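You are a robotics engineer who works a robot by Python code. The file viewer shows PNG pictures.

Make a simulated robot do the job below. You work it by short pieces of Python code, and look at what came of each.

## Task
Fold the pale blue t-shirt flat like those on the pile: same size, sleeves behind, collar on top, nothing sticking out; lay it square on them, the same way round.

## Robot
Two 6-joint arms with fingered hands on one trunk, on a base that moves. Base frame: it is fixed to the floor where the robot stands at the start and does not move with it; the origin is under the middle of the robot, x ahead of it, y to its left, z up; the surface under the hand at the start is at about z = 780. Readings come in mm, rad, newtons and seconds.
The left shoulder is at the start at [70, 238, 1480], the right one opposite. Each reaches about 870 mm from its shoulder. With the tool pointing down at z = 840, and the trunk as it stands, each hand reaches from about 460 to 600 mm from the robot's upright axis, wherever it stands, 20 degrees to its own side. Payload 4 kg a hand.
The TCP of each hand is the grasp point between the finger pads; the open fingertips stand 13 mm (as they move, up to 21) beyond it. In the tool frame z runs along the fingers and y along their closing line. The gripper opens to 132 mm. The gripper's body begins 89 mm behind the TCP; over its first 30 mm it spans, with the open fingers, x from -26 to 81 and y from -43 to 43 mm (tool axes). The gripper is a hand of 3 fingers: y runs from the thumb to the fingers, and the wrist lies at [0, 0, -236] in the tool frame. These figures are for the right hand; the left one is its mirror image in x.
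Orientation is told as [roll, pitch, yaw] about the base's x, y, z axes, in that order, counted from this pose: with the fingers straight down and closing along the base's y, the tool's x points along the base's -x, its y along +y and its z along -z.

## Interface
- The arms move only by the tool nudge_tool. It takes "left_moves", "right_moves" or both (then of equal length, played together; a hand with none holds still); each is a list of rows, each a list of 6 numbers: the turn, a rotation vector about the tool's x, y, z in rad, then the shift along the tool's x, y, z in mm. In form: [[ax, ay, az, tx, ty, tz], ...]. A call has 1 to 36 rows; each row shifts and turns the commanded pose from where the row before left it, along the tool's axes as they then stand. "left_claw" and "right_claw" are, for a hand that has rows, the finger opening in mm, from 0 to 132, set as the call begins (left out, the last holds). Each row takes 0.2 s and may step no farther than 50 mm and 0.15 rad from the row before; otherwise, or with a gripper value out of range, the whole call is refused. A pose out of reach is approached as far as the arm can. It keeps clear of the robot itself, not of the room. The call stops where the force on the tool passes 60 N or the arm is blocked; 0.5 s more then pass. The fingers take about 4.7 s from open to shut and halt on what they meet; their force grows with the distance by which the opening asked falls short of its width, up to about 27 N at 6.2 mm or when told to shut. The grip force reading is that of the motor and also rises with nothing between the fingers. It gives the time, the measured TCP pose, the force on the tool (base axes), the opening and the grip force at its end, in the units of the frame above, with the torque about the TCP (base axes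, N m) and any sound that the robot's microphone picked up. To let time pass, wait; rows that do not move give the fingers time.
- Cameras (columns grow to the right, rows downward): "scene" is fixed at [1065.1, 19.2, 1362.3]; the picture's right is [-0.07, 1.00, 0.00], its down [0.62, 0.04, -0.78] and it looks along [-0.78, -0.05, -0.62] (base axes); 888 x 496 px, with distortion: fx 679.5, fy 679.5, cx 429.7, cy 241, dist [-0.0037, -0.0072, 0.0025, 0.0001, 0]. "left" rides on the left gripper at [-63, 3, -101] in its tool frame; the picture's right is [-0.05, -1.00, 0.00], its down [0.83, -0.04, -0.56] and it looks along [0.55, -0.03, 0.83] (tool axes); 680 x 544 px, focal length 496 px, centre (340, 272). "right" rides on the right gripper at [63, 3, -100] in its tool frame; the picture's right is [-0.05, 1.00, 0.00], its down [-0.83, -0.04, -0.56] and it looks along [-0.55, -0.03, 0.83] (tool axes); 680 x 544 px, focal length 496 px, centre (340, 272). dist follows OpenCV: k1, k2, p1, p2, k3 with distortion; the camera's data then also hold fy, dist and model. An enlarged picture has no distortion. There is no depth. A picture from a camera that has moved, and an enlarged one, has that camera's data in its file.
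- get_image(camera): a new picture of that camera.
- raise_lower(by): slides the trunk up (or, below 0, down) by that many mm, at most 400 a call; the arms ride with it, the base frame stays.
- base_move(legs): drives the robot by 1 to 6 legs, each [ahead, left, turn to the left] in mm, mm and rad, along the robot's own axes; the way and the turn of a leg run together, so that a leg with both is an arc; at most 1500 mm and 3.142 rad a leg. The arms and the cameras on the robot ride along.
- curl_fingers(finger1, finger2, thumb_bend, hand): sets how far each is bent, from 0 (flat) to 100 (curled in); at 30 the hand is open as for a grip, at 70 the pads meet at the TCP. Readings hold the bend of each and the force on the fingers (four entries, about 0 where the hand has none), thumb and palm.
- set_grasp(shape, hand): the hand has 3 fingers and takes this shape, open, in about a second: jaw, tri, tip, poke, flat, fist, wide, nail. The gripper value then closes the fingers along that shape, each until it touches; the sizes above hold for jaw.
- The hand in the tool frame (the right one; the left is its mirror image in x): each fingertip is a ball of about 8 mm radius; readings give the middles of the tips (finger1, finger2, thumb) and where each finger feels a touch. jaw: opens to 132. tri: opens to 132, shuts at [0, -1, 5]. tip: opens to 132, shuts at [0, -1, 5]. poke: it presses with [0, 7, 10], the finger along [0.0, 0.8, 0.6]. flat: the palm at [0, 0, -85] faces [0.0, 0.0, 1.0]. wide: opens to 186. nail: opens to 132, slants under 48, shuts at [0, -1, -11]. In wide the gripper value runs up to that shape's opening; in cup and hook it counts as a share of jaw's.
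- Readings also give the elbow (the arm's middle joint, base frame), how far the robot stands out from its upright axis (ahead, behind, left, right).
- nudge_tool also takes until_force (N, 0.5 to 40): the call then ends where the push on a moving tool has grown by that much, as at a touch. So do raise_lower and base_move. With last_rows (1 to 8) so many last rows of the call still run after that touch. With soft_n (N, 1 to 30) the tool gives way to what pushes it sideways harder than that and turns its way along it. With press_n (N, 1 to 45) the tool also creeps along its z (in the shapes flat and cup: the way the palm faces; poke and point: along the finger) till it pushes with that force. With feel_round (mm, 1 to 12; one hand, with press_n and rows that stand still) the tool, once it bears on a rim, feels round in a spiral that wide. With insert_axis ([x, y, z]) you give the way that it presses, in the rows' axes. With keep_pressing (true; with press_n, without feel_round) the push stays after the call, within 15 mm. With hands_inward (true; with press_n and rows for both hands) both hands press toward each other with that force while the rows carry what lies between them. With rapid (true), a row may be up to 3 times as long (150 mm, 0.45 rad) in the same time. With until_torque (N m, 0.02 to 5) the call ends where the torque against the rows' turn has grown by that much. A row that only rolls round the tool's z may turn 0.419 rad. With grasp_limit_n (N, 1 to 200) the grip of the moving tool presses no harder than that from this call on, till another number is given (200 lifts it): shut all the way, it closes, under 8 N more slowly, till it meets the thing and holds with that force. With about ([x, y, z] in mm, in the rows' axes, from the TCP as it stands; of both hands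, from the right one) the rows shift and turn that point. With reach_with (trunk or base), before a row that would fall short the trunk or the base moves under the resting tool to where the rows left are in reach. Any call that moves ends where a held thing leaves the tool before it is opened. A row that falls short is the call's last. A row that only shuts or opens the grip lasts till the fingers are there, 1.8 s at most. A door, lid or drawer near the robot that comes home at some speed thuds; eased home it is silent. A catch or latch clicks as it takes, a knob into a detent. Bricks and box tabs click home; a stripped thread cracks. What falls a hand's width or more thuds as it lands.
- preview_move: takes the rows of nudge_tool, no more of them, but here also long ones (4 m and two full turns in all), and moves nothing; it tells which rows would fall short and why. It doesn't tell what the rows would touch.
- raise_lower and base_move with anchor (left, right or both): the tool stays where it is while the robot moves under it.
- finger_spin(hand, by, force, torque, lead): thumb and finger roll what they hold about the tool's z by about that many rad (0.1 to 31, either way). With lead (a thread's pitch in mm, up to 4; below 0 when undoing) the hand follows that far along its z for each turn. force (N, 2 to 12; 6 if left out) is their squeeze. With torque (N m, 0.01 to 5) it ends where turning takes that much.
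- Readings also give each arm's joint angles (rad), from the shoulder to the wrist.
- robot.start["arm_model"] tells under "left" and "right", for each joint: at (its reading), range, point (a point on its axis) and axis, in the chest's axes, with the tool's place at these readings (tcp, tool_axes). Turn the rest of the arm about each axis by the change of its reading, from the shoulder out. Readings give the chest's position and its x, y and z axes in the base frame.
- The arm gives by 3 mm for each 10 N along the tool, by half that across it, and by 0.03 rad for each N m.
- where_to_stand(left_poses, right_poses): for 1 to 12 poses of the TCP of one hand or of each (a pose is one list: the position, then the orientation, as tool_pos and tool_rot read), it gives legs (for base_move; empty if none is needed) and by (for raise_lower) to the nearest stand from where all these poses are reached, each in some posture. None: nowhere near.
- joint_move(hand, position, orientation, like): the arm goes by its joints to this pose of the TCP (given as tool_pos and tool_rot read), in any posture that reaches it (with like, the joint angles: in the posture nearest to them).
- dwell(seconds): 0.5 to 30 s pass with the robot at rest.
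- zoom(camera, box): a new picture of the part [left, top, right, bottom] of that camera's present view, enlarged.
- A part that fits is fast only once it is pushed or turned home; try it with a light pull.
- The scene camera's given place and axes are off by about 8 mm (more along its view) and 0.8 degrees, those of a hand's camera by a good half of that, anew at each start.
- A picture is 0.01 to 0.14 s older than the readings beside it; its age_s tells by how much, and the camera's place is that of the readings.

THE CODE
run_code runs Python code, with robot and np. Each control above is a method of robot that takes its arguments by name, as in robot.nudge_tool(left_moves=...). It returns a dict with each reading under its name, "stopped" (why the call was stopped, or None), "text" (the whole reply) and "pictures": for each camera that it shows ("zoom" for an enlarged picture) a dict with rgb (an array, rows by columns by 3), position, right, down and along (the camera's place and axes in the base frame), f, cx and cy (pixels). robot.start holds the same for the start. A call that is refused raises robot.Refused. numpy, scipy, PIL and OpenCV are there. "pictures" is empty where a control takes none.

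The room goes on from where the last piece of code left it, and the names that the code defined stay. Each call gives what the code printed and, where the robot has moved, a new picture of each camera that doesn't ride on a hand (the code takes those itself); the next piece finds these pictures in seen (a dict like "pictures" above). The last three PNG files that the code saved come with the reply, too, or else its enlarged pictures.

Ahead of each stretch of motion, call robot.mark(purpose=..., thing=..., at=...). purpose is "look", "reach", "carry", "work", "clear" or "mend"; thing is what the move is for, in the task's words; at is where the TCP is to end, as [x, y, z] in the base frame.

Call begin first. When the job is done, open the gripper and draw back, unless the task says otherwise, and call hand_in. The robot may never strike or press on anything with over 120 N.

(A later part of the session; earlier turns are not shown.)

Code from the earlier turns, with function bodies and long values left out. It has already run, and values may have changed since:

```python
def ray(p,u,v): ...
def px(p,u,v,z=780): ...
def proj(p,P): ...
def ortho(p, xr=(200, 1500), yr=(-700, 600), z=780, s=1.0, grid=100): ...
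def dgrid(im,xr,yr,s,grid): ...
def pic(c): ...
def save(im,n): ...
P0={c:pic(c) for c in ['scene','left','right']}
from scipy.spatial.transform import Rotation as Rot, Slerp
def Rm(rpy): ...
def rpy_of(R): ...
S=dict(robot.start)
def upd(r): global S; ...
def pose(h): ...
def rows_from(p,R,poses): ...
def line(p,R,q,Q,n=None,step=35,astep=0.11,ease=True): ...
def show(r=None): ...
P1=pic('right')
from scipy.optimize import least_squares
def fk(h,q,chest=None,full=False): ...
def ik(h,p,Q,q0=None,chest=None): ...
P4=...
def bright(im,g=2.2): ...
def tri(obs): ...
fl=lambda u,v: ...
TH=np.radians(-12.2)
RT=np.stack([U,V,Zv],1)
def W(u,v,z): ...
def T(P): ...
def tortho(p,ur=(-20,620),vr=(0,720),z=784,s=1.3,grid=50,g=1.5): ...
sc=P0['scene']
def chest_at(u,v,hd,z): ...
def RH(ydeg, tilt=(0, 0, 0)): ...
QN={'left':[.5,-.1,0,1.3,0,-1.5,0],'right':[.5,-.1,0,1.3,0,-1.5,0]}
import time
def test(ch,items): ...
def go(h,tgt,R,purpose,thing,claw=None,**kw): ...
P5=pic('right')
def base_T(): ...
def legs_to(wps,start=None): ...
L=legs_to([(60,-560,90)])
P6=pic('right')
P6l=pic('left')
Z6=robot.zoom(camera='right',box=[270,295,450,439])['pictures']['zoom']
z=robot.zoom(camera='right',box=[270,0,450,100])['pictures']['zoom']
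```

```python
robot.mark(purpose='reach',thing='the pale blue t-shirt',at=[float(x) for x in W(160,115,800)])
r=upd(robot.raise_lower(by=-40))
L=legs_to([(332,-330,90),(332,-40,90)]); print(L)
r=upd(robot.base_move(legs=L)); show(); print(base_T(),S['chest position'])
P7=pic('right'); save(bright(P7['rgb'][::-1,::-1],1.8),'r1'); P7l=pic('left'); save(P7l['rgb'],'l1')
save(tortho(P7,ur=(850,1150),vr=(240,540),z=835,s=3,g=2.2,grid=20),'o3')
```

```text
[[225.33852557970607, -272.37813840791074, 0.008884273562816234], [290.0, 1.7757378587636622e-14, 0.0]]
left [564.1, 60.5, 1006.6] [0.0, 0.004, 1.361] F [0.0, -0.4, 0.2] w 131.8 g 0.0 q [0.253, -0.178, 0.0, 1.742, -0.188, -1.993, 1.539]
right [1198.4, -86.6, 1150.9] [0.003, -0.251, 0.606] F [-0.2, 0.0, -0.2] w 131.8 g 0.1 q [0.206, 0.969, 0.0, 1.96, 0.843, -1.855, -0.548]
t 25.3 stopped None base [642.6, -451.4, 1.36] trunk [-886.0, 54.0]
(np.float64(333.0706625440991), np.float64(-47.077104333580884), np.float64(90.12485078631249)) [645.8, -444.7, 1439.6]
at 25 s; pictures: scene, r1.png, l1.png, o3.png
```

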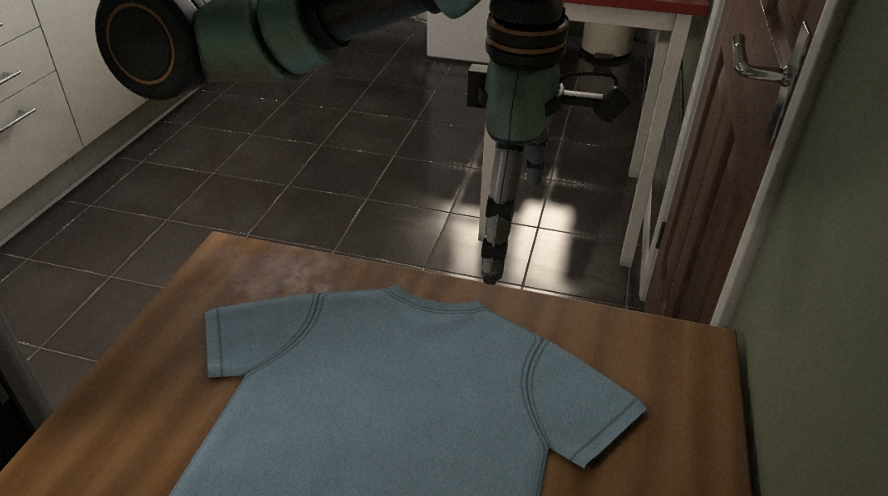

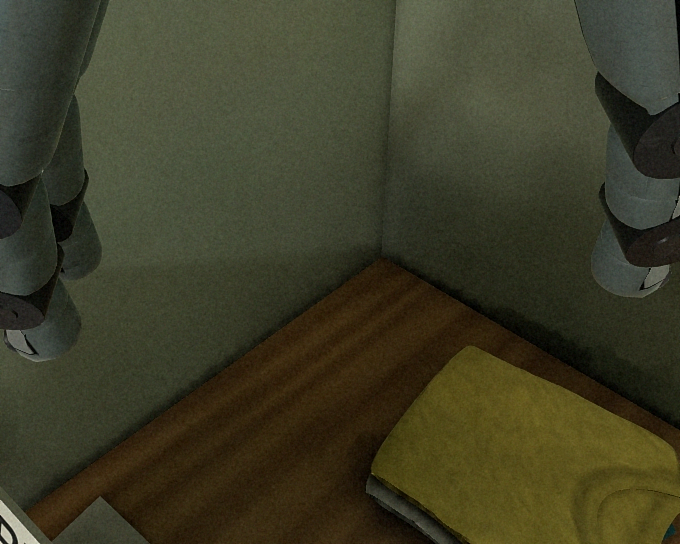

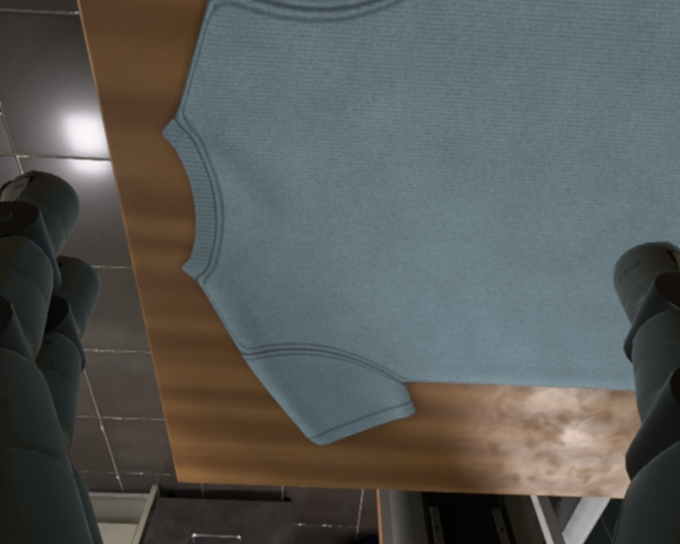

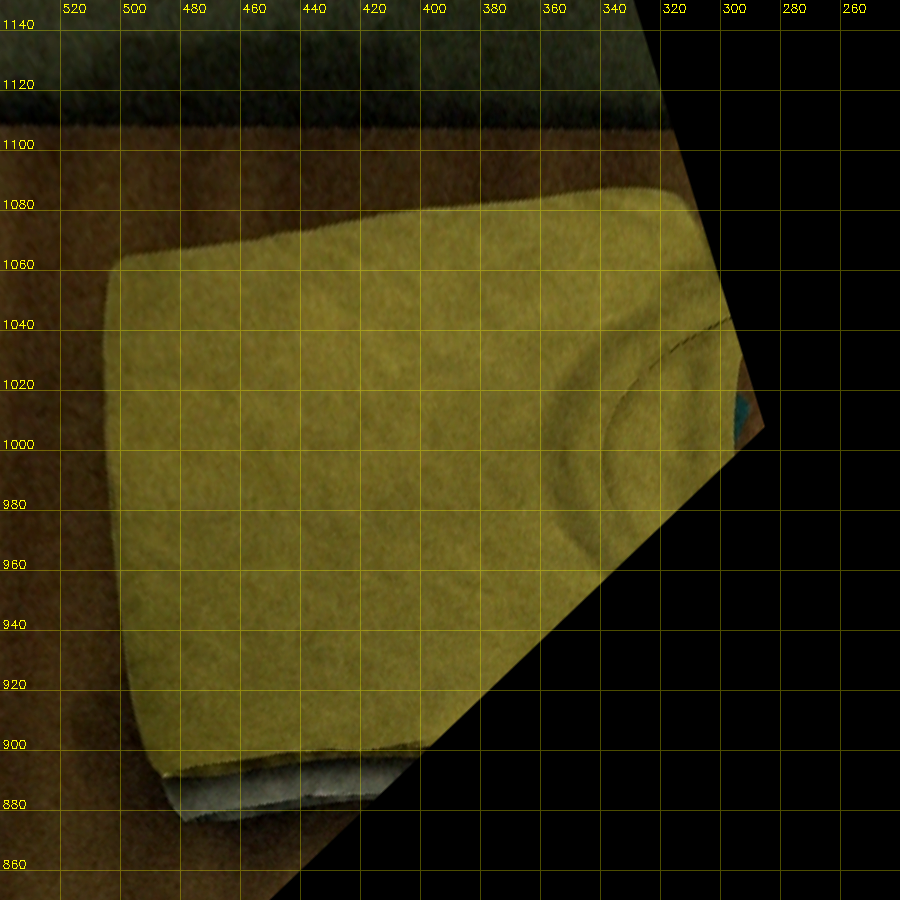

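```python
from scipy.interpolate import CubicSpline, PchipInterpolator
from scipy.spatial.transform import RotationSpline
def path(h,wps,n,ease=0.5,ts=None,start=None):
    p,R=pose(h) if start is None else start
    Ps=np.array([p]+[np.asarray(w[0],float) for w in wps]); Rs=Rot.from_matrix(np.array([R]+[w[1] for w in wps]))
    if ts is None:
        d=[max(np.linalg.norm(Ps[i+1]-Ps[i]),300*(Rs[i].inv()*Rs[i+1]).magnitude(),1e-3) for i in range(len(wps))]
        ts=np.r_[0,np.cumsum(d)]/np.sum(d)
    t=np.arange(1,n+1)/n; t=(1-ease)*t+ease*(0.5-0.5*np.cos(np.pi*t)); t=np.clip(t,0,1)
    pp=PchipInterpolator(ts,Ps)(t); rr=Slerp(ts,Rs)(t).as_matrix()
    return list(zip(pp,rr))
def run(paths,purpose,thing,claws={},check=True,dry=False,**kw):
    a={}
    for h,ps in paths.items():
        rows=rows_from(*pose(h),ps); a[h+'_moves']=rows
        m=np.array(rows); 
        if dry: print(h,'max step',np.linalg.norm(m[:,3:],axis=1).max().round(1),np.linalg.norm(m[:,:3],axis=1).max().round(3))
    if check or dry:
        t=robot.preview_move(**a)['text']
        if dry or not t.startswith('every row'):
            print(t); return None
    for h,c in claws.items(): a[h+'_claw']=c
    h=list(paths)[-1]
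    robot.mark(purpose=purpose,thing=thing,at=[float(x) for x in paths[h][-1][0]])
    return upd(robot.nudge_tool(**a,**kw))
def st():
    for h in('left','right'):
        p,R=pose(h); tips=[T(p+R@np.array(t)).round(0).tolist() for t in S[h+'_fingertips']]
        print(h,T(p).round(1),'F',(RT.T@np.array(S[h+'_contact_force'])).round(1),'w',S[h+'_grip_width'],'g',S[h+'_grasp_force'],'tips',tips,'tz',[t[2] for t in S[h+'_fingertips']],'ff',S[h+'_finger forces'])
    print('t',S['time'],'stopped',S['stopped'],'chest z',S['chest position'][2])
for n,uv in dict(cuffRtop=(322,445),cuffRlow=(414,411),armpitR=(411,382),neckR=(182,268),neckL=(162,132),corner=(178,482)).items(): print(n,T(px(P7l,*uv,z=785)).round())
pa={'left':path('left',[(W(165,190,900),RH(205)),(W(173,113,835),RH(212))],24),
    'right':path('right',[(W(600,250,1130),RH(160,(5,0,0))),(W(470,190,930),RH(180)),(W(446,184,835),RH(180))],24)}
run(pa,'reach','the pale blue t-shirt',dry=True)
```

```text
cuffRtop [150.  69. 785.]
cuffRlow [237. 126. 785.]
armpitR [229. 165. 785.]
neckR [ 33. 281. 785.]
neckL [ 33. 389. 785.]
corner [ -6.  -3. 785.]
left max step 19.7 0.032
right max step 35.8 0.052
left hand would fall short: row 2, 3, 4, 5, 6, 7, 8, 9, 10 (row 2: the arm would meet the robot's body; short by 8.0 mm and 0.017 rad; no clear posture reaches the last pose from here; it does with the base -71.0 mm ahead and -71.0 to the left; it does with the tool turned by [0.087, -0.244, 0.0] rad about the base axes; with reach_with the robot looks for a place from which the rows are in reach)
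right hand would fall short: row 9, 10, 11, 12, 13, 14, 15, 16, 17, 18 (row 9: joint 3 at its end (1 is at the shoulder); short by 28.0 mm and 0.052 rad; no clear posture reaches the last pose from here; it does with the base 0.0 mm ahead and 100.0 to the left; it does with the tool turned by [-0.279, 0.436, 0.0] rad about the base axes; with reach_with the robot looks for a place from which the rows are in reach)
left fingertips at the last pose, as now bent (base frame): [[445.0, -276.0, 830.0], [453.0, -298.0, 830.0], [589.0, -236.0, 831.0]]
right fingertips at the last pose, as now bent (base frame): [[727.0, -246.0, 829.0], [732.0, -222.0, 829.0], [875.0, -265.0, 831.0]]
at 25 s; pictures: scene
```

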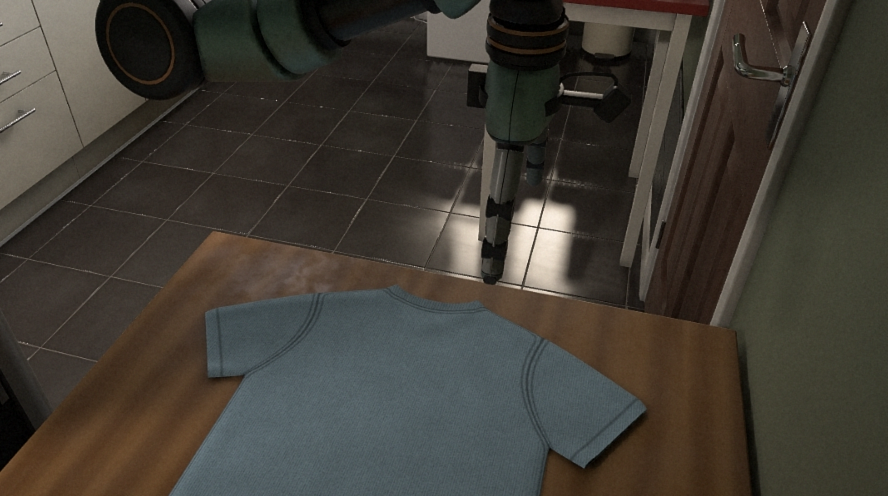

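```python
def cur_chest(): return np.array(S['chest position']),np.array(S['chest axes']).T
def emu(h,ch,poses):
    c,C=ch; c0,C0_=cur_chest(); M=C0_@C.T
    ps=[(c0+M@(p-c),M@R) for p,R in poses]
    return robot.preview_move(**{h+'_moves':rows_from(*pose(h),ps)})['text'].split('\n')[0]
t0=time.time()
for z in (1490,1440):
  for ah in (200,260,320,380,440,500):
    s=''
    for lat in (120,150,180):
        ch=chest_at(333,-47,90,z); p=W(333-lat,-47+ah,800); R=RH(200)
        t=emu('left',ch,[(W(333-260,-47+450,900),R),(p,R)])
        q,e,mg=ik('left',p,R,QN['left'],ch); el=ch[1].T@(fk('left',q,ch,True)[2][3]-ch[0])
        s+=f" | {lat}: {'ok' if t.startswith('every') else t[t.find('(')+8:t.find('(')+32]} {el.round()}"
    print(z,ah,s)
print(time.time()-t0)
```

```text
1490 200  | 120: the arm would meet the r [ -64.  125. -271.] | 150: the arm would meet the r [ -69.  150. -278.] | 180: the arm would meet the r [ -73.  178. -284.]
1490 260  | 120: the arm would meet the r [ -17.  134. -293.] | 150: the arm would meet the r [ -21.  158. -299.] | 180: ok [ -24.  183. -304.]
1490 320  | 120: the arm would meet the r [  36.  144. -306.] | 150: the arm would meet the r [  32.  166. -311.] | 180: ok [  30.  189. -316.]
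1490 380  | 120: the arm would meet the r [  96.  155. -309.] | 150: the arm would meet the r [  92.  174. -314.] | 180: ok [  89.  195. -318.]
1490 440  | 120: the arm would meet the r [ 163.  166. -298.] | 150: ok [ 159.  183. -303.] | 180: ok [ 155.  200. -307.]
1490 500  | 120: ok [ 261.  176. -248.] | 150: ok [ 246.  190. -262.] | 180: ok [ 239.  205. -269.]
1440 200  | 120: the arm would meet the r [ -81.  113. -257.] | 150: the arm would meet the r [ -87.  129. -261.] | 180: the arm would meet the r [ -92.  163. -270.]
1440 260  | 120: the arm would meet the r [ -35.  113. -278.] | 150: the arm would meet the r [ -40.  139. -287.] | 180: the arm would meet the r [ -43.  170. -295.]
1440 320  | 120: the arm would meet the r [  17.  126. -297.] | 150: the arm would meet the r [  14.  151. -305.] | 180: ok [  12.  179. -311.]
1440 380  | 120: the arm would meet the r [  74.  141. -306.] | 150: the arm would meet the r [  72.  163. -313.] | 180: ok [  70.  187. -317.]
1440 440  | 120: the arm would meet the r [ 137.  155. -302.] | 150: the arm would meet the r [ 134.  174. -308.] | 180: ok [ 132.  194. -312.]
1440 500  | 120: the arm would meet the r [ 208.  167. -280.] | 150: ok [ 203.  183. -286.] | 180: ok [ 200.  201. -290.]
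9.163981676101685
at 25 s; pictures: scene
```

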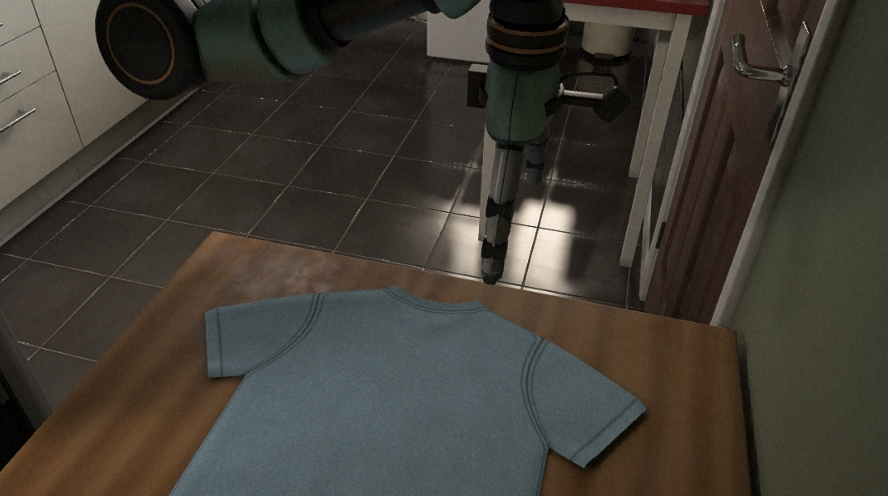

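```python
print(base_T()); st()
def short(t): return 'ok' if t.startswith('every') else t[t.find(':')+1:t.find(';')].replace('the arm would meet the robot\'s body','BODY')[:60]
FL=[(W(160,500,900),RH(90)),(W(151,551,800),RH(60)),(W(141,533,800),RH(60)),(W(141,430,890),RH(60,(25,-8,0))),(W(141,333,808),RH(60,(50,-12,0)))]
FR=[(W(500,420,950),RH(180)),(W(448,494,800),RH(180)),(W(426,494,800),RH(180)),(W(426,430,855),RH(180,(20,18,0))),(W(426,370,810),RH(180,(40,22,0)))]
print(RT.T@FR[-1][1][:,2])
for (u,v,hd,z) in [(333,-47,90.1,1390),(333,-47,90.1,1370),(333,-47,95,1390),(333,-47,95,1370),(320,-47,95,1380),(333,-70,95,1350)]:
    ch=chest_at(u,v,hd,z)
    print((u,v,hd,z),'L',short(emu('left',ch,FL)),'R',short(emu('right',ch,FR)))
    print('   ',[ch[1].T.dot(fk(h,ik(h,p,R,QN[h],ch)[0],ch,True)[2][3]-ch[0]).round()[:2].tolist() for h,F in(('left',FL),('right',FR)) for p,R in F[1:]])
```

```text
(np.float64(333.0706625440991), np.float64(-47.077104333580884), np.float64(90.12485078631249))
left [ 148.2  436.7 1006.6] F [ 0.1 -0.4  0.2] w 131.8 g 0.0 tips [[74.0, 448.0, 1001.0], [74.0, 424.0, 1001.0], [223.0, 437.0, 1003.0]] tz [5.8, 5.5, 3.7] ff [0.0, 0.0, 0.1, 0.0, 0.1, 0.1]
right [ 799.2  426.9 1150.9] F [-0.2 -0.  -0.2] w 131.8 g 0.1 tips [[738.0, 471.0, 1143.0], [754.0, 487.0, 1149.0], [855.0, 376.0, 1147.0]] tz [5.4, 4.9, 4.0] ff [0.0, 0.0, 0.1, 0.0, 0.0, 0.0]
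t 25.3 stopped None chest z 1439.6
[-0.34461689  0.62657616 -0.69902899]
(333, -47, 90.1, 1390) L ok R  row 1, 2, 3, 4, 5 (row 1: joint 5 at its end (1 is at the s
    [[322.0, 207.0], [281.0, 211.0], [58.0, 215.0], [-83.0, 231.0], [236.0, -167.0], [240.0, -156.0], [76.0, -166.0], [-32.0, -176.0]]
(333, -47, 90.1, 1370) L ok R  row 1, 2, 3, 4, 5 (row 1: joint 5 at its end (1 is at the s
    [[299.0, 206.0], [272.0, 210.0], [60.0, 214.0], [-91.0, 231.0], [229.0, -164.0], [232.0, -152.0], [76.0, -161.0], [-38.0, -170.0]]
(333, -47, 95, 1390) L  row 1, 2 (row 1: BODY R  row 1, 4, 5 (row 1: joint 5 at its end (1 is at the shoulde
    [[330.0, 183.0], [329.0, 187.0], [75.0, 178.0], [-68.0, 212.0], [217.0, -192.0], [221.0, -179.0], [60.0, -198.0], [-47.0, -197.0]]
(333, -47, 95, 1370) L  row 1, 2, 3, 4, 5 (row 1: BODY R  row 1, 2, 3, 4, 5 (row 1: joint 5 at its end (1 is at the s
    [[335.0, 182.0], [299.0, 185.0], [77.0, 174.0], [-75.0, 210.0], [212.0, -190.0], [216.0, -176.0], [60.0, -195.0], [-53.0, -193.0]]
(320, -47, 95, 1380) L  row 1, 2, 3, 4, 5 (row 1: BODY R  row 1 (row 1: joint 5 at its end (1 is at the shoulder)
    [[332.0, 177.0], [311.0, 180.0], [75.0, 160.0], [-72.0, 197.0], [212.0, -199.0], [216.0, -185.0], [59.0, -211.0], [-52.0, -210.0]]
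(333, -70, 95, 1350) L  row 1, 2, 4, 5 (row 1: BODY R  row 1, 2, 4, 5 (row 1: joint 5 at its end (1 is at the shou
    [[342.0, 182.0], [335.0, 186.0], [103.0, 173.0], [-62.0, 206.0], [234.0, -192.0], [237.0, -179.0], [85.0, -198.0], [-37.0, -194.0]]
at 25 s; pictures: scene
```

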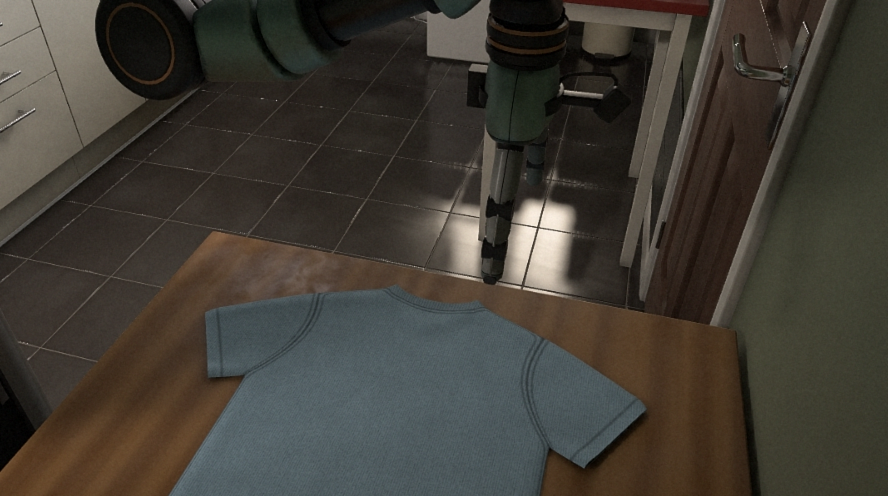

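```python
def one(h,ch,p,R):
    c,C=ch; sg=1 if h=='left' else -1
    mid=(c+C@np.array([480,sg*300,-520.]),R)
    t=emu(h,ch,[mid,(p,R)])
    if t.startswith('every'): return 'ok'
    rws=t[t.find('row'):t.find('(')]
    if '2' not in rws: return 'ok*'
    return 'NO' if 'no clear posture' in t else 'way:'+t[t.find('('):][:70]
for (u,v,hd,z) in [(333,-47,90.1,1380),(333,-47,93.5,1380)]:
    ch=chest_at(u,v,hd,z)
    print((u,v,hd,z),'L',[one('left',ch,*x) for x in FL[1:]],'R',[one('right',ch,*x) for x in FR[1:]])
ch=chest_at(333,-47,90,1350)
for lat,ah in [(100,560),(100,600),(60,600),(60,620),(20,600)]:
    p=W(333+lat,-47+ah,800);R=RH(180)
    q,e,mg=ik('right',p,R,QN['right'],ch); print(lat,ah,round(e),ch[1].T.dot(fk('right',q,ch,True)[2][3]-ch[0]).round(),one('right',ch,p,R))
```

```text
(333, -47, 90.1, 1380) L ['ok', 'ok', 'ok', "way:(row 1: the arm would meet the robot's body; short by 141.0 mm and 2.1"] R ["way:(row 2: the arm would meet the robot's body; short by 26.0 mm and 0.0 ", "way:(row 2: the arm would meet the robot's body; short by 62.0 mm and 0.0 ", 'NO', "way:(row 2: the arm would meet the robot's body; short by 14.0 mm and 0.0 "]
(333, -47, 93.5, 1380) L ['way:(row 2: the arm is stretched; short by 5.0 mm and 0.0 rad; the last po', 'ok', 'ok', "way:(row 1: the arm would meet the robot's body; short by 141.0 mm and 2.1"] R ['ok', "way:(row 2: the arm would meet the robot's body; short by 19.0 mm and 0.0 ", 'ok', 'ok']
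100 560 0 [ 249. -157. -252.] way:(row 2: the arm would meet the robot's body; short by 39.0 mm and 0.0 
100 600 0 [ 305. -167. -204.] ok
60 600 0 [ 332. -150. -158.] ok
60 620 12 [ 334. -152. -156.] way:(row 2: the arm is stretched; short by 21.0 mm and 0.0 rad; the last p
20 600 9 [ 327. -132. -156.] NO
at 25 s; pictures: scene
```

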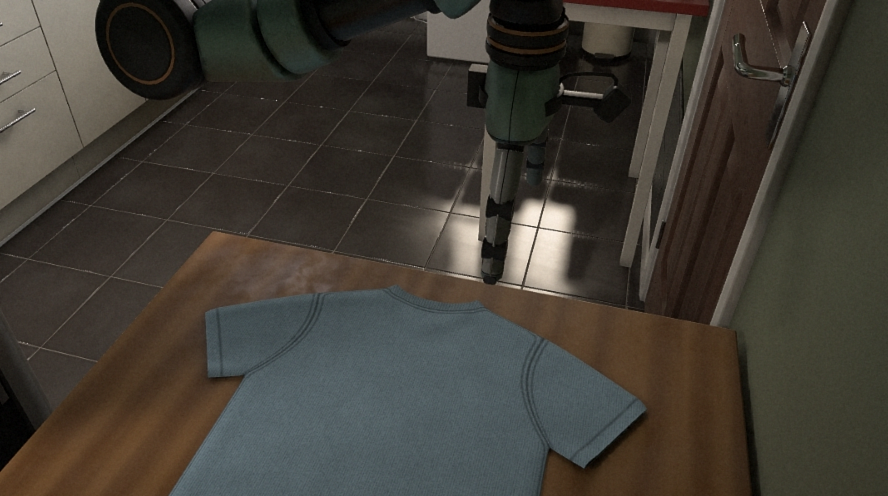

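```python
chB=chest_at(333,-47,96,1352)
def pre(ch,p,R):
    c,C=ch; c0,C0_=cur_chest(); a0=np.arctan2(C0_[1,0],C0_[0,0]); M=Rot.from_euler('z',a0).as_matrix()@C.T
    return c0+M@(p-c),M@R
def elb(h,ch,p,R):
    q,e,mg=ik(h,p,R,QN[h],ch); el=ch[1].T@(fk(h,q,ch,True)[2][3]-ch[0]); return f'e{e:.0f} m{mg:.2f} x{el[0]:.0f} y{abs(el[1]):.0f}'
FL=[(W(151,551,835),RH(60)),(W(151,551,798),RH(60)),(W(141,533,798),RH(60)),(W(141,505,865),RH(60,(8,-7,0))),(W(141,430,890),RH(60,(25,-14,0))),(W(141,333,808),RH(60,(50,-14,0)))]
FR=[(W(448,494,835),RH(180,(0,2,0))),(W(448,494,798),RH(180,(0,2,0))),(W(426,494,798),RH(180,(0,2,0))),(W(426,475,840),RH(180,(8,9,0))),(W(426,430,855),RH(180,(20,16,0))),(W(426,370,810),RH(180,(40,18,0)))]
for x in FL: print('L',elb('left',chB,*x))
for x in FR: print('R',elb('right',chB,*x))
lp=pre(chB,*FL[0]); rp=pre(chB,*FR[0]); print(T(lp[0]),T(rp[0]))
pa={'left':path('left',[(W(150,500,985),RH(130)),lp],22),
    'right':path('right',[(W(640,410,1120),RH(165,(12,0,0))),(W(535,440,1010),RH(172,(5,0,0))),rp],22)}
run(pa,'reach','the pale blue t-shirt',dry=True)
```

```text
L e0 m0.19 x307 y172
L e1 m0.15 x339 y176
L e0 m0.21 x296 y178
L e0 m0.22 x219 y181
L e0 m0.26 x86 y193
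L e0 m0.32 x-77 y212
R e0 m0.27 x204 y196
R e0 m0.28 x205 y199
R e0 m0.24 x208 y185
R e0 m0.25 x152 y188
R e0 m0.25 x59 y190
R e0 m0.21 x-61 y175
[217.96133123 568.64298005 922.6       ] [507.56669907 481.54113782 922.6       ]
left max step 10.6 0.128
right max step 26.6 0.072
right hand would fall short: row 7, 9, 10, 11, 12 (row 7: joint 5 at its end (1 is at the shoulder); short by 12.0 mm and 0.035 rad; another posture of the arm reaches the last pose; with reach_with the robot looks for a place from which the rows are in reach)
left fingertips at the last pose, as now bent (base frame): [[722.0, 214.0, 919.0], [706.0, 232.0, 919.0], [603.0, 124.0, 920.0]]
right fingertips at the last pose, as now bent (base frame): [[851.0, 40.0, 920.0], [858.0, 63.0, 920.0], [996.0, 5.0, 916.0]]
at 25 s; pictures: scene
```

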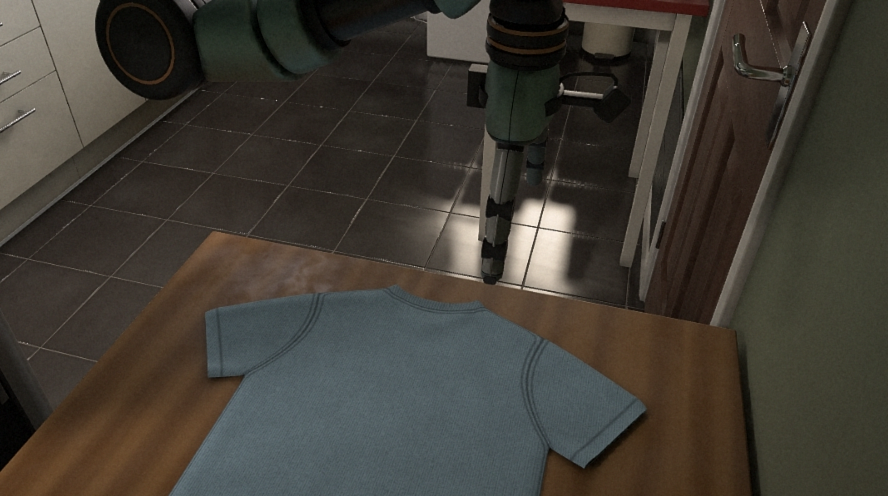

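```python
chB=chest_at(333,-47,95.5,1343)
lp=pre(chB,*FL[0]); rp=pre(chB,*FR[0])
pa={'left':path('left',[(W(170,500,985),RH(130)),lp],22),
    'right':path('right',[(W(640,420,1120),RH(160,(22,0,0))),(W(540,450,1020),RH(170,(12,0,0))),rp],22)}
r=run(pa,'reach','the pale blue t-shirt',claws={'left':44,'right':44})
if r:
    st()
    robot.mark(purpose='reach',thing='the pale blue t-shirt',at=[float(x) for x in FR[0][0]])
    upd(robot.base_move(legs=legs_to([(333,-47,95.5)])))
    upd(robot.raise_lower(by=1343-S['chest position'][2])); st(); print(base_T())
    Pl=pic('left');Pr=pic('right'); save(Pl['rgb'],'l1'); save(bright(Pr['rgb'],1.4),'r1')
```

```text
left [211.5 566.5 932.1] F [-0.9 -0.3  0.2] w 43.9 g 0.1 tips [[238.0, 583.0, 927.0], [219.0, 596.0, 928.0], [193.0, 541.0, 928.0]] tz [4.7, 4.5, 4.0] ff [0.1, 0.0, 0.0, 0.1, 0.0, 0.1]
right [502.9 483.4 931.7] F [ 0.4  0.6 -0.4] w 43.6 g 0.0 tips [[472.0, 474.0, 928.0], [474.0, 498.0, 928.0], [534.0, 481.0, 927.0]] tz [5.0, 4.9, 4.0] ff [0.0, 0.0, 0.1, 0.0, 0.0, 0.0]
t 30.9 stopped None chest z 1439.6
left [154.4 551.6 836.2] F [-0.4 -0.6 -0.7] w 43.9 g 0.2 tips [[179.0, 571.0, 832.0], [159.0, 582.0, 832.0], [139.0, 525.0, 832.0]] tz [4.7, 4.5, 4.0] ff [0.1, 0.0, 0.0, 0.0, 0.0, 0.0]
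right [452.3 496.7 836. ] F [-0.   0.2 -0.3] w 43.6 g 0.1 tips [[422.0, 485.0, 832.0], [422.0, 508.0, 832.0], [483.0, 497.0, 831.0]] tz [5.0, 4.9, 4.0] ff [0.0, 0.0, 0.0, 0.0, 0.0, 0.0]
t 33.8 stopped None chest z 1343.3
(np.float64(334.28056668303003), np.float64(-44.155438374817365), np.float64(95.56179417626333))
at 34 s; pictures: scene, l1.png, r1.png
```

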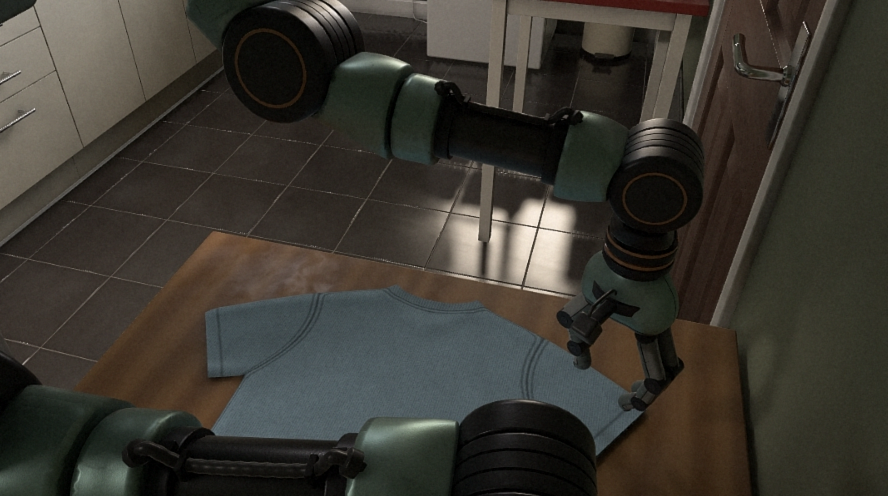

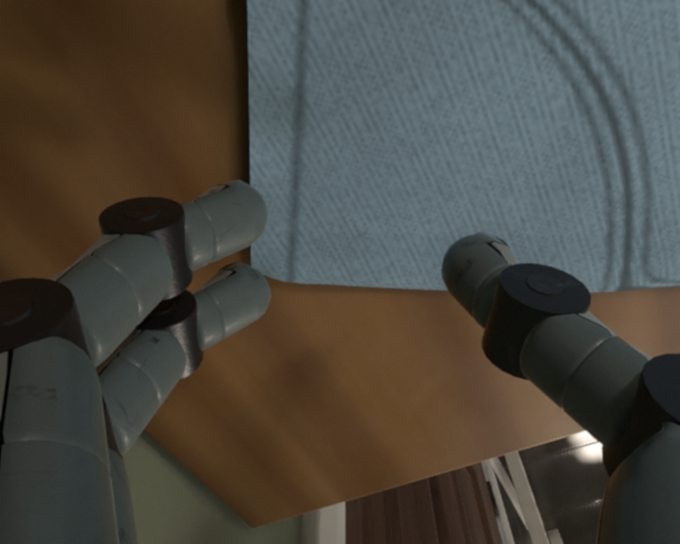

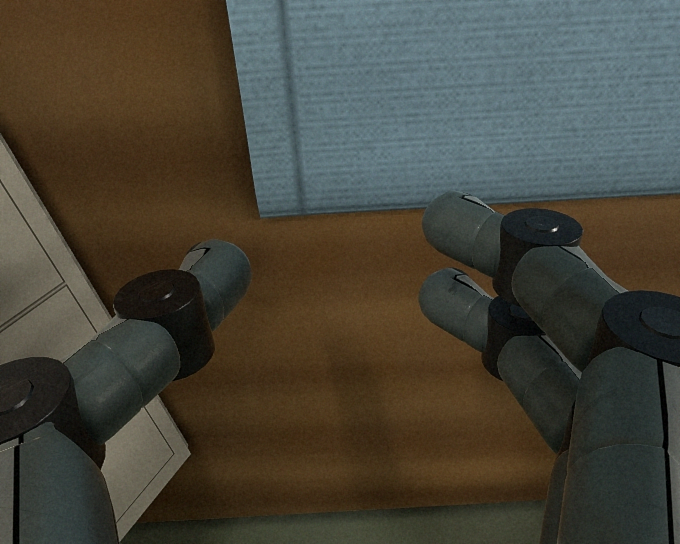

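```python
for z in (783,787):
    print(z,'cuff corner',T(px(Pl,251,272,z)).round(1),'cuff',T(px(Pl,247,10,z)).round(1),'top',T(px(Pl,440,290,z)).round(1),T(px(Pl,640,288,z)).round(1))
    print(z,'hem corner',T(px(Pr,260,217,z)).round(1),'hem',T(px(Pr,227,3,z)).round(1),'side',T(px(Pr,670,195,z)).round(1))
print('tri hem',tri([(Pr,260,217),(P1,583,97),(P4,*fl(148,380))]), 'card',T(px(Pr,190,453,781)),T(px(Pr,2,135,781)))
# check the hand cameras against the fingertips
for h,P in(('left',Pl),('right',Pr)):
    p,R=pose(h); print(h,[np.round(proj(P,p+R@np.array(t))).tolist() for t in S[h+'_fingertips']])
```

```text
783 cuff corner [134.4 600.8 783. ] cuff [208.5 554.2 783. ] top [ 94.3 540.8 783. ] [ 60.2 472.4 783. ]
783 hem corner [479.1 511.9 783. ] hem [478.7 446.4 783. ] side [336.3 513.6 783. ]
787 cuff corner [136.4 598.9 787. ] cuff [208.6 553.5 787. ] top [ 97.3 540.4 787. ] [ 64.1 473.8 787. ]
787 hem corner [478.4 509.9 787. ] hem [478. 446. 787.] side [339.3 511.6 787. ]
tri hem (array([906.10797365,  56.39497905, 786.42116845]), [21.229706615920552, 3.6361397295722586, 2.637127870031537]) card [532.28495807 639.66639045 781.        ] [555.35413667 478.63930507 781.        ]
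left [[223.0, 195.0], [233.0, 279.0], [470.0, 253.0]]
right [[467.0, 194.0], [457.0, 278.0], [216.0, 254.0]]
at 34 s; pictures: none, as the robot has not moved
```

```python
P0r,P0l=P0['right'],P0['left']
def camaxes(p): return np.stack([p['right'],p['down'],p['along']],1)
def corr(p,x):
    A=camaxes(p); q=dict(p); q['position']=np.array(p['position'])+A@x[:3]
    B=A@Rot.from_rotvec(x[3:]).as_matrix(); q['right'],q['down'],q['along']=B.T; return q
obs={
'hemR':[('right',P0r,306,379),('right',P1,272,58),('right',P4,*fl(265,520)),('right',P6,*fl(123,474))],
'hemL':[('right',P1,583,97),('right',P4,*fl(148,380)),('right',Pr,260,217)],
'armpitR':[('scene',sc,244,375),('right',P0r,349,131),('left',P7l,411,382)],
'cuffRlow':[('scene',sc,208,377),('right',P0r,298,145),('left',P7l,414,411)],
'cuffRtop':[('scene',sc,205,312),('left',P7l,322,445)],
'neckR':[('scene',sc,396,285),('left',P0l,661,169),('left',P7l,182,268)],
'neckL':[('scene',sc,478,301),('left',P0l,533,134),('left',P7l,162,132)],
'tR':[('scene',sc,214,231),('left',P7l,178,482)],
'tL':[('scene',sc,736,329),('left',P0l,111,72),('left',Pl,255,526)],
'cuffLtop':[('scene',sc,646,406),('left',Pl,251,272)],
'cardTR':[('right',P1,307,397),('right',P4,*fl(375,251)),('right',P6,*fl(255,127))],
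'cardBR':[('right',P1,303,144),('right',P4,*fl(313,443)),('right',P0r,329,452),('right',P6,*fl(197,380))],
'cardBL':[('right',P1,655,142),('right',Pr,190,453),('right',P4,*fl(142,328))],
'tFar':[('right',P4,*fl(350,208)),('right',P6,*fl(282,119)),('right',P7,*fl(382,257))]}
known=[]
for h,P,uv in(('left',Pl,[(236,212),(243,292),(475,266)]),('right',Pr,[(453,223),(448,297),(220,272)])):
    p,R=pose(h)
    for t,a in zip(S[h+'_fingertips'],uv): known.append((h,P,p+R@np.array(t),a,5))
p,R=pose('left'); known.append(('scene',sc,p+R@np.array(S['left_fingertips'][2]),(580,362),2))
s0=robot.start
known.append(('scene',sc,np.array(s0['right_tool_pos'])+Rm(s0['right_tool_rot'])@np.array(s0['right_fingertips'][2]),(128,147),2))
known.append(('scene',sc,np.array(s0['left_tool_pos'])+Rm(s0['left_tool_rot'])@np.array(s0['left_fingertips'][2]),(558,137),2))
known.append(('scene',sc,W(223,437,1003),(492,276),2))
names=list(obs); CI={'scene':0,'left':1,'right':2}
X0=np.array([tri([(o[1],o[2],o[3]) for o in obs[n]])[0] for n in names])
def res(x,verbose=False):
    c=x[:18].reshape(3,6); X=x[18:].reshape(-1,3); r=[]
    for i,n in enumerate(names):
        for k,p,u,v in obs[n]:
            e=np.array(proj(corr(p,c[CI[k]]),X[i]))-[u,v]; r+=list(e/2)
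            if verbose and np.hypot(*e)>3: print(n,k,e.round(1))
        if n in('tR','tL','tFar'): r.append((X[i][2]-780)/2)
    for k,p,P,a,s in known:
        e=np.array(proj(corr(p,c[CI[k]]),P))-a; r+=list(e/s)
        if verbose: print('tip',k,e.round(1))
    for i,(sp,sa) in enumerate([(8,.014),(4,.008),(4,.008)]): r+=list(c[i,:3]/sp)+list(c[i,3:]/sa)
    return np.array(r)
sol=least_squares(res,np.r_[np.zeros(18),X0.ravel()],loss='soft_l1'); res(sol.x,True)
CC={k:sol.x[:18].reshape(3,6)[i] for k,i in CI.items()}
for k in CC: print(k,CC[k][:3].round(1),np.degrees(CC[k][3:]).round(2))
for n,X in zip(names,sol.x[18:].reshape(-1,3)): print(n,T(X).round(1))
```

```text
armpitR left [-5.  0.]
tip left [ 0.3 -0.9]
tip left [ 1.7 -0.7]
tip left [2.7 0.2]
tip right [ 3.5 -3.6]
tip right [ 0.1 -0.7]
tip right [-0.2  1.6]
tip scene [ 1.1 -0.4]
tip scene [0.6 2. ]
tip scene [ 2.  -0.5]
tip scene [-1.6 -3.3]
scene [ 3. -7.  5.] [0.04 0.21 0.04]
left [-1.3 -2.6 -2.6] [ 0.32 -0.54  0.04]
right [ 0.2 -6.1 -7.2] [-0.46  0.26 -0.21]
hemR [477.5 174.  788. ]
hemL [477.7 503.3 788.1]
armpitR [217.5 173.2 786.5]
cuffRlow [231.3 137.1 788.6]
cuffRtop [143.3  81.8 789.1]
neckR [ 27.  285.4 783.1]
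neckL [ 26.5 392.9 781.4]
tR [-1.430e+01 -2.000e-01  7.805e+02]
tL [-11.2 699.  779.8]
cuffLtop [143.7 597.5 791.3]
cardTR [ 745.   239.4 1048.1]
cardBR [596.3 216.7 786.2]
cardBL [531.4 634.6 783.9]
tFar [1155.4  699.6  779.9]
at 34 s; pictures: none, as the robot has not moved
```

```python
def pic(c): return corr(robot.get_image(camera=c)['pictures'][c],CC[c])
def zoom(c,box): return corr(robot.zoom(camera=c,box=box)['pictures']['zoom'],CC[c])
pa={'left':path('left',[(W(146,551.5,815),RH(60)),(W(145,551.5,801),RH(60))],6),
    'right':path('right',[(W(442,494,815),RH(180,(0,1.5,0))),(W(440.5,494,801),RH(180,(0,1.5,0)))],6)}
r=run(pa,'reach','the pale blue t-shirt')
if r:
    st()
    robot.mark(purpose='work',thing='the pale blue t-shirt',at=[float(x) for x in W(440.5,494,795)])
    r=upd(robot.nudge_tool(left_moves=[[0]*6]*5,right_moves=[[0]*6]*5,press_n=7)); st(); print(r['text'])
    Pl=pic('left');Pr=pic('right'); save(Pl['rgb'],'l1'); save(bright(Pr['rgb'],1.4),'r1')
```

```text
left [144.9 551.8 800.3] F [-0.6 -0.5  0. ] w 43.9 g 0.0 tips [[170.0, 571.0, 796.0], [149.0, 582.0, 796.0], [129.0, 525.0, 796.0]] tz [4.7, 4.5, 4.0] ff [0.1, 0.1, 0.0, 0.0, 0.1, 0.0]
right [441.  494.3 800. ] F [-0.1  0.4 -0.3] w 43.6 g 0.0 tips [[411.0, 482.0, 796.0], [411.0, 506.0, 796.0], [472.0, 495.0, 795.0]] tz [5.0, 4.9, 4.0] ff [0.0, 0.1, 0.0, 0.0, 0.0, 0.0]
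t 35.6 stopped None chest z 1343.2
left [145.3 552.5 795.3] F [ 0.  -1.5  8.7] w 44.3 g 0.1 tips [[170.0, 572.0, 791.0], [150.0, 583.0, 791.0], [130.0, 526.0, 791.0]] tz [4.7, 4.5, 4.0] ff [0.0, 0.1, 0.0, 0.1, 0.0, 0.1]
right [440.7 494.4 795.8] F [-0.  -0.3  7.8] w 43.6 g 0.0 tips [[410.0, 482.0, 791.0], [411.0, 506.0, 792.0], [472.0, 495.0, 791.0]] tz [5.0, 4.9, 4.0] ff [0.0, 0.0, 0.0, 0.0, 0.0, 0.0]
t 36.8 stopped None chest z 1343.5
time: 36.8
left_tool_pos: [585.8, 174.3, 795.3]
left_tool_rot: [0.004, 0.002, -0.738]
left_contact_force: [-0.3, -1.5, 8.7]
left_mean force: [-0.28, -0.5, 3.64]
left_torque: [0.01, -0.16, 0.03]
left_grip_width: 44.3
left_grasp_force: 0.1
left_shape: jaw
left_bend: [57.0, 57.0, 57.0]
left_finger forces: [0.0, 0.1, 0.0, 0.1, 0.0, 0.1]
left_fingertips: [[-12.1, 29.1, 4.7], [11.3, 28.5, 4.5], [0.2, -31.2, 4.0]]
left_joint angles: [0.81, -0.176, 0.0, 0.473, -0.126, -1.288, -0.459]
left_elbow: [500.0, -110.0, 1148.0]
right_tool_pos: [862.2, 55.1, 795.8]
right_tool_rot: [0.021, -0.005, 1.356]
right_contact_force: [-0.1, -0.3, 7.8]
right_mean force: [0.21, -0.11, 3.95]
right_torque: [-0.14, -0.23, -0.01]
right_grip_width: 43.6
right_grasp_force: 0.0
right_shape: jaw
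right_bend: [56.0, 57.0, 57.0]
right_finger forces: [0.0, 0.0, 0.0, 0.0, 0.0, 0.0]
right_fingertips: [[12.2, 30.2, 5.0], [-11.6, 29.9, 4.9], [-0.5, -31.1, 4.0]]
right_joint angles: [0.353, -0.164, 0.0, 1.23, -0.134, -1.578, -1.417]
right_elbow: [852.0, -264.0, 1057.0]
left joints allow a turn about the tool's z of: [2.443, -3.316]
right joints allow a turn about the tool's z of: [4.363, -1.571]
trunk travel left (down, up): [-789.0, 151.0]
robot x, y, heading: [644.5, -448.9, 1.457]
stands out: [680.0, 260.0, 300.0, 300.0]
chest position: [643.7, -446.9, 1343.5]
chest axes: [[0.1156, 0.9933, -0.0008], [-0.9933, 0.1156, 0.0], [0.0001, 0.0008, 1.0]]
at 37 s; pictures: scene, l1.png, r1.png
```

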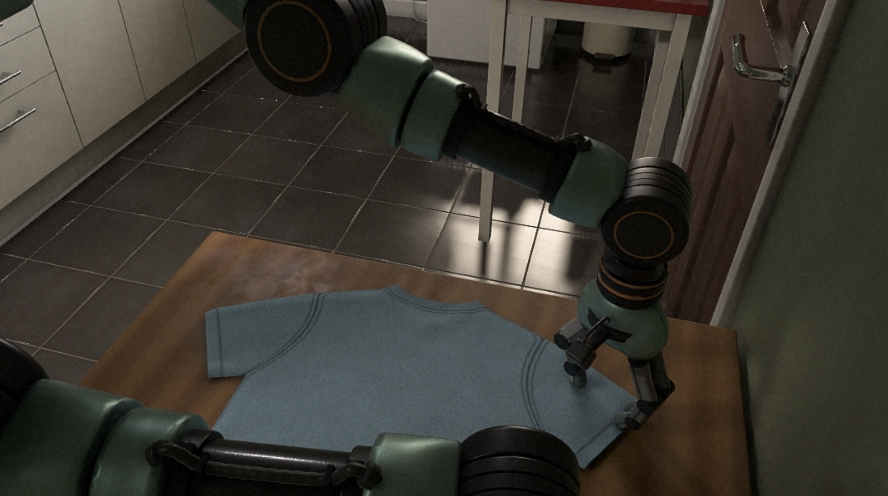

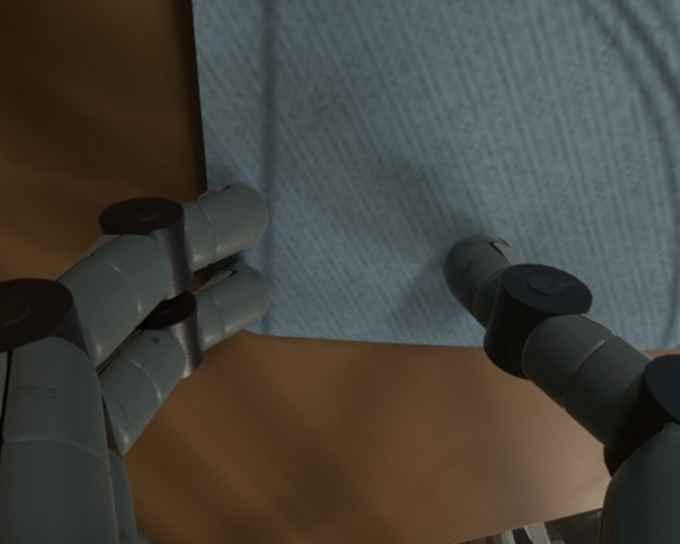

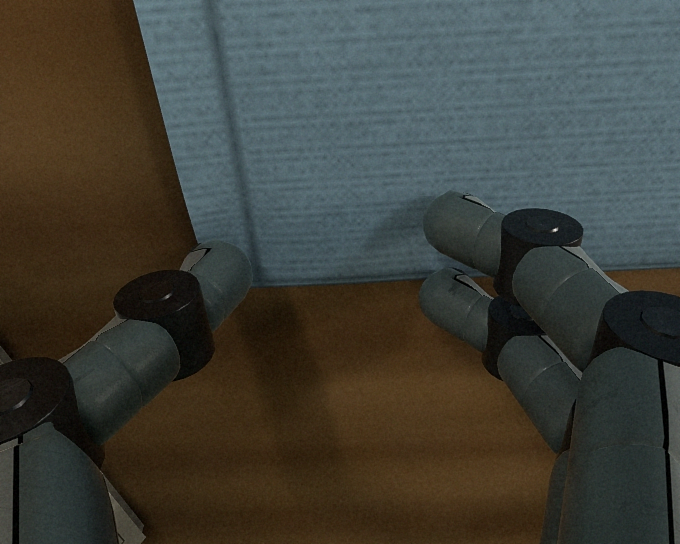

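```python
robot.mark(purpose='work',thing='the pale blue t-shirt',at=[float(x) for x in W(421,494,795)])
r=upd(robot.nudge_tool(left_moves=[[0,0,0,0,-2.5,0]]*8+[[0]*6]*3,right_moves=[[0,0,0,0,2.5,0]]*8+[[0]*6]*3,left_claw=0,right_claw=0,press_n=7)); st()
def look(g=1.4):
    global Pl,Pr
    Pl=pic('left');Pr=pic('right'); save(Pl['rgb'],'l1'); save(bright(Pr['rgb'],g),'r1')
look()
```

```text
left [135.8 536.3 796. ] F [ 0.4 -0.   6.5] w 0.0 g 26.5 tips [[148.0, 534.0, 791.0], [127.0, 546.0, 791.0], [131.0, 529.0, 793.0]] tz [5.1, 4.8, 3.4] ff [0.1, 0.0, 0.0, 0.1, 0.1, 0.1]
right [420.1 494.5 795.4] F [0.9 0.4 5.6] w 0.0 g 27.5 tips [[416.0, 483.0, 790.0], [419.0, 507.0, 791.0], [428.0, 494.0, 791.0]] tz [5.3, 4.8, 3.7] ff [0.0, 0.0, 0.0, 0.1, 0.1, 0.0]
t 39.5 stopped None chest z 1343.2
at 40 s; pictures: scene, l1.png, r1.png
```

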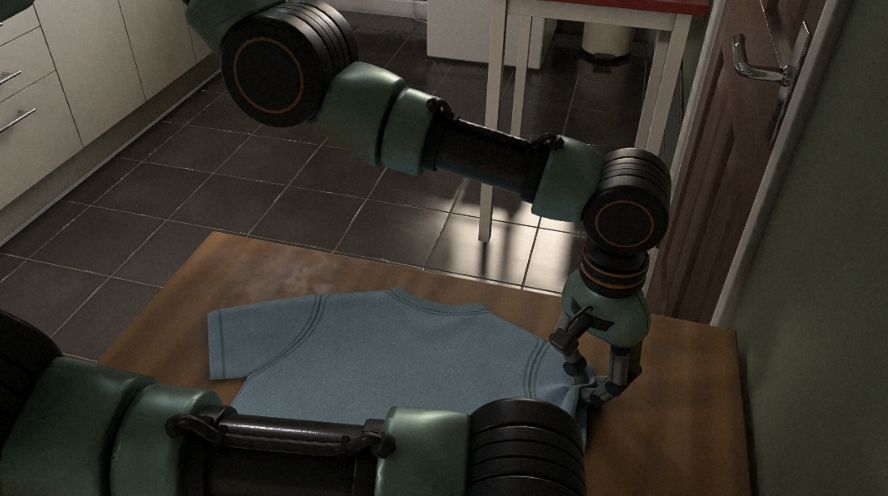

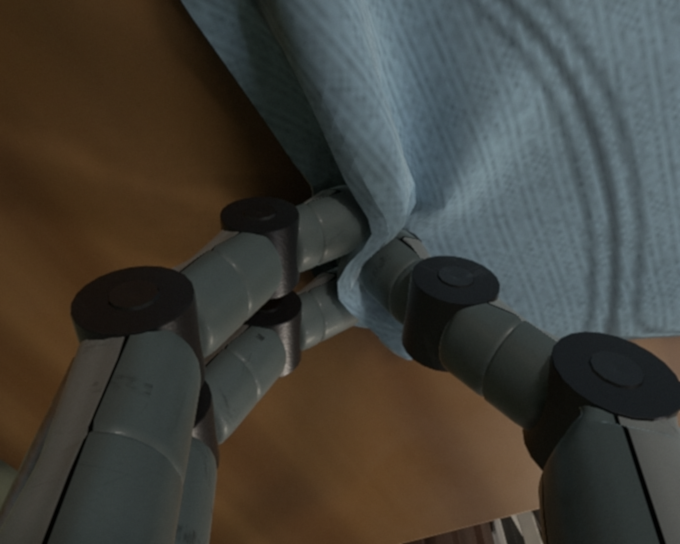

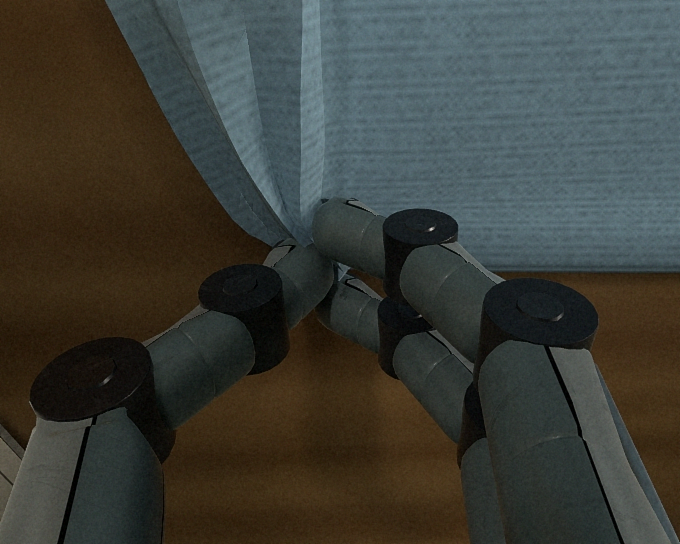

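```python
def arc(p0,p1,b,yaw,tilt_end,out_fn,ts,t0=(0,0,0)):
    out=[]
    for t in ts:
        th=np.pi*t; s=0.5-0.5*np.cos(th)
        q=np.array(p0)+(np.array(p1)-np.array(p0))*s; q[2]+=b*np.sin(th)
        out.append((W(*q),RH(yaw,(t0[0]+(tilt_end-t0[0])*t,out_fn(t),0))))
    return out
oL=lambda t:-14*min(1,t/0.5); oR=lambda t:1.5+18*min(1,t/0.55)
AL=lambda ts:arc((136,536,796),(136,335,812),76,60,50,oL,ts)
AR=lambda ts:arc((420,494,796),(420,368,812),44,180,40,oR,ts)
ts=np.linspace(0,1,25)[1:]
run({'left':AL(ts),'right':AR(ts)},'work','x',dry=True)
r=run({'left':AL(ts[:14]),'right':AR(ts[:14])},'work','the pale blue t-shirt')
if r: st(); look()
```

```text
left max step 13.2 0.042
right max step 8.4 0.038
right hand would fall short: row 1, 2, 3, 4, 5, 6, 7, 8, 9, 10, 11, 12, 13, 14, 15, 16, 17, 18, 19, 20, 21, 22, 23, 24 (row 1: the arm would meet the robot's body; short by 5.0 mm and 0.017 rad; the last pose is in reach with the trunk moved by 100.0 mm; with reach_with the robot looks for a place from which the rows are in reach)
left fingertips at the last pose, as now bent (base frame): [[543.0, -40.0, 808.0], [525.0, -26.0, 812.0], [527.0, -39.0, 801.0]]
right fingertips at the last pose, as now bent (base frame): [[809.0, -70.0, 800.0], [817.0, -53.0, 814.0], [824.0, -63.0, 804.0]]
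right hand would fall short: row 1, 2, 3, 4, 5, 6, 7, 8, 9, 10, 11, 12, 13, 14 (row 1: the arm would meet the robot's body; short by 5.0 mm and 0.017 rad; another posture of the arm reaches the last pose; with reach_with the robot looks for a place from which the rows are in reach)
left fingertips at the last pose, as now bent (base frame): [[559.0, 32.0, 874.0], [541.0, 48.0, 875.0], [542.0, 31.0, 869.0]]
right fingertips at the last pose, as now bent (base frame): [[819.0, -27.0, 838.0], [827.0, -6.0, 847.0], [833.0, -19.0, 840.0]]
at 40 s; pictures: scene
```

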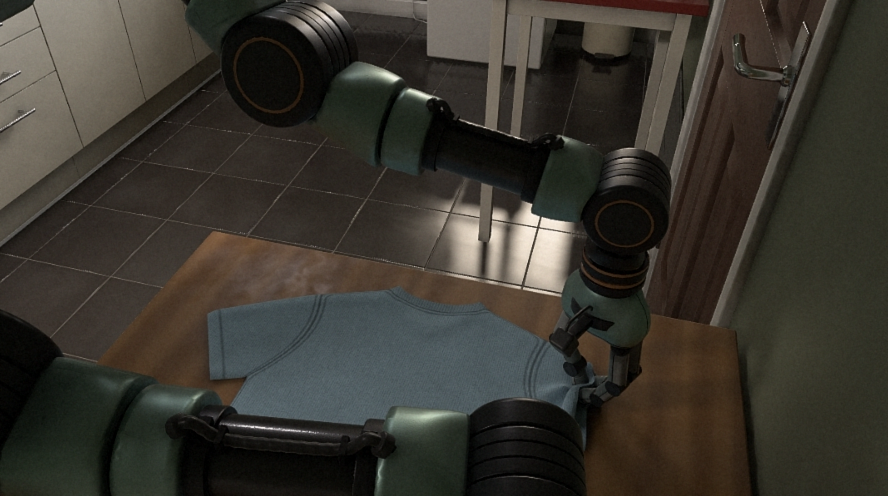

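```python
oR=lambda t:2.5+24*np.sin(np.pi/2*min(1,t/0.75))
run({'left':AL(ts),'right':AR(ts)},'work','x',dry=True)
r=run({'left':AL(ts[:14]),'right':AR(ts[:14])},'work','the pale blue t-shirt')
if r: st(); look()
```

```text
left max step 13.2 0.042
right max step 8.4 0.059
every row is in reach
left fingertips at the last pose, as now bent (base frame): [[543.0, -40.0, 808.0], [525.0, -26.0, 812.0], [527.0, -39.0, 801.0]]
right fingertips at the last pose, as now bent (base frame): [[809.0, -70.0, 801.0], [818.0, -53.0, 814.0], [823.0, -62.0, 804.0]]
left [135.4 407.8 877.1] F [-0.3 -0.8 -0.1] w 0.0 g 26.6 tips [[148.0, 408.0, 874.0], [128.0, 419.0, 876.0], [133.0, 403.0, 870.0]] tz [5.1, 4.8, 3.4] ff [0.1, 0.0, 0.1, 0.0, 0.0, 0.0]
right [421.2 414.1 846.2] F [-0.1  0.4 -0.2] w 0.0 g 27.1 tips [[415.0, 405.0, 839.0], [419.0, 427.0, 847.0], [427.0, 416.0, 840.0]] tz [5.3, 4.8, 3.7] ff [0.0, 0.0, 0.0, 0.1, 0.1, 0.1]
t 43.6 stopped None chest z 1343.2
at 44 s; pictures: scene, l1.png, r1.png
```

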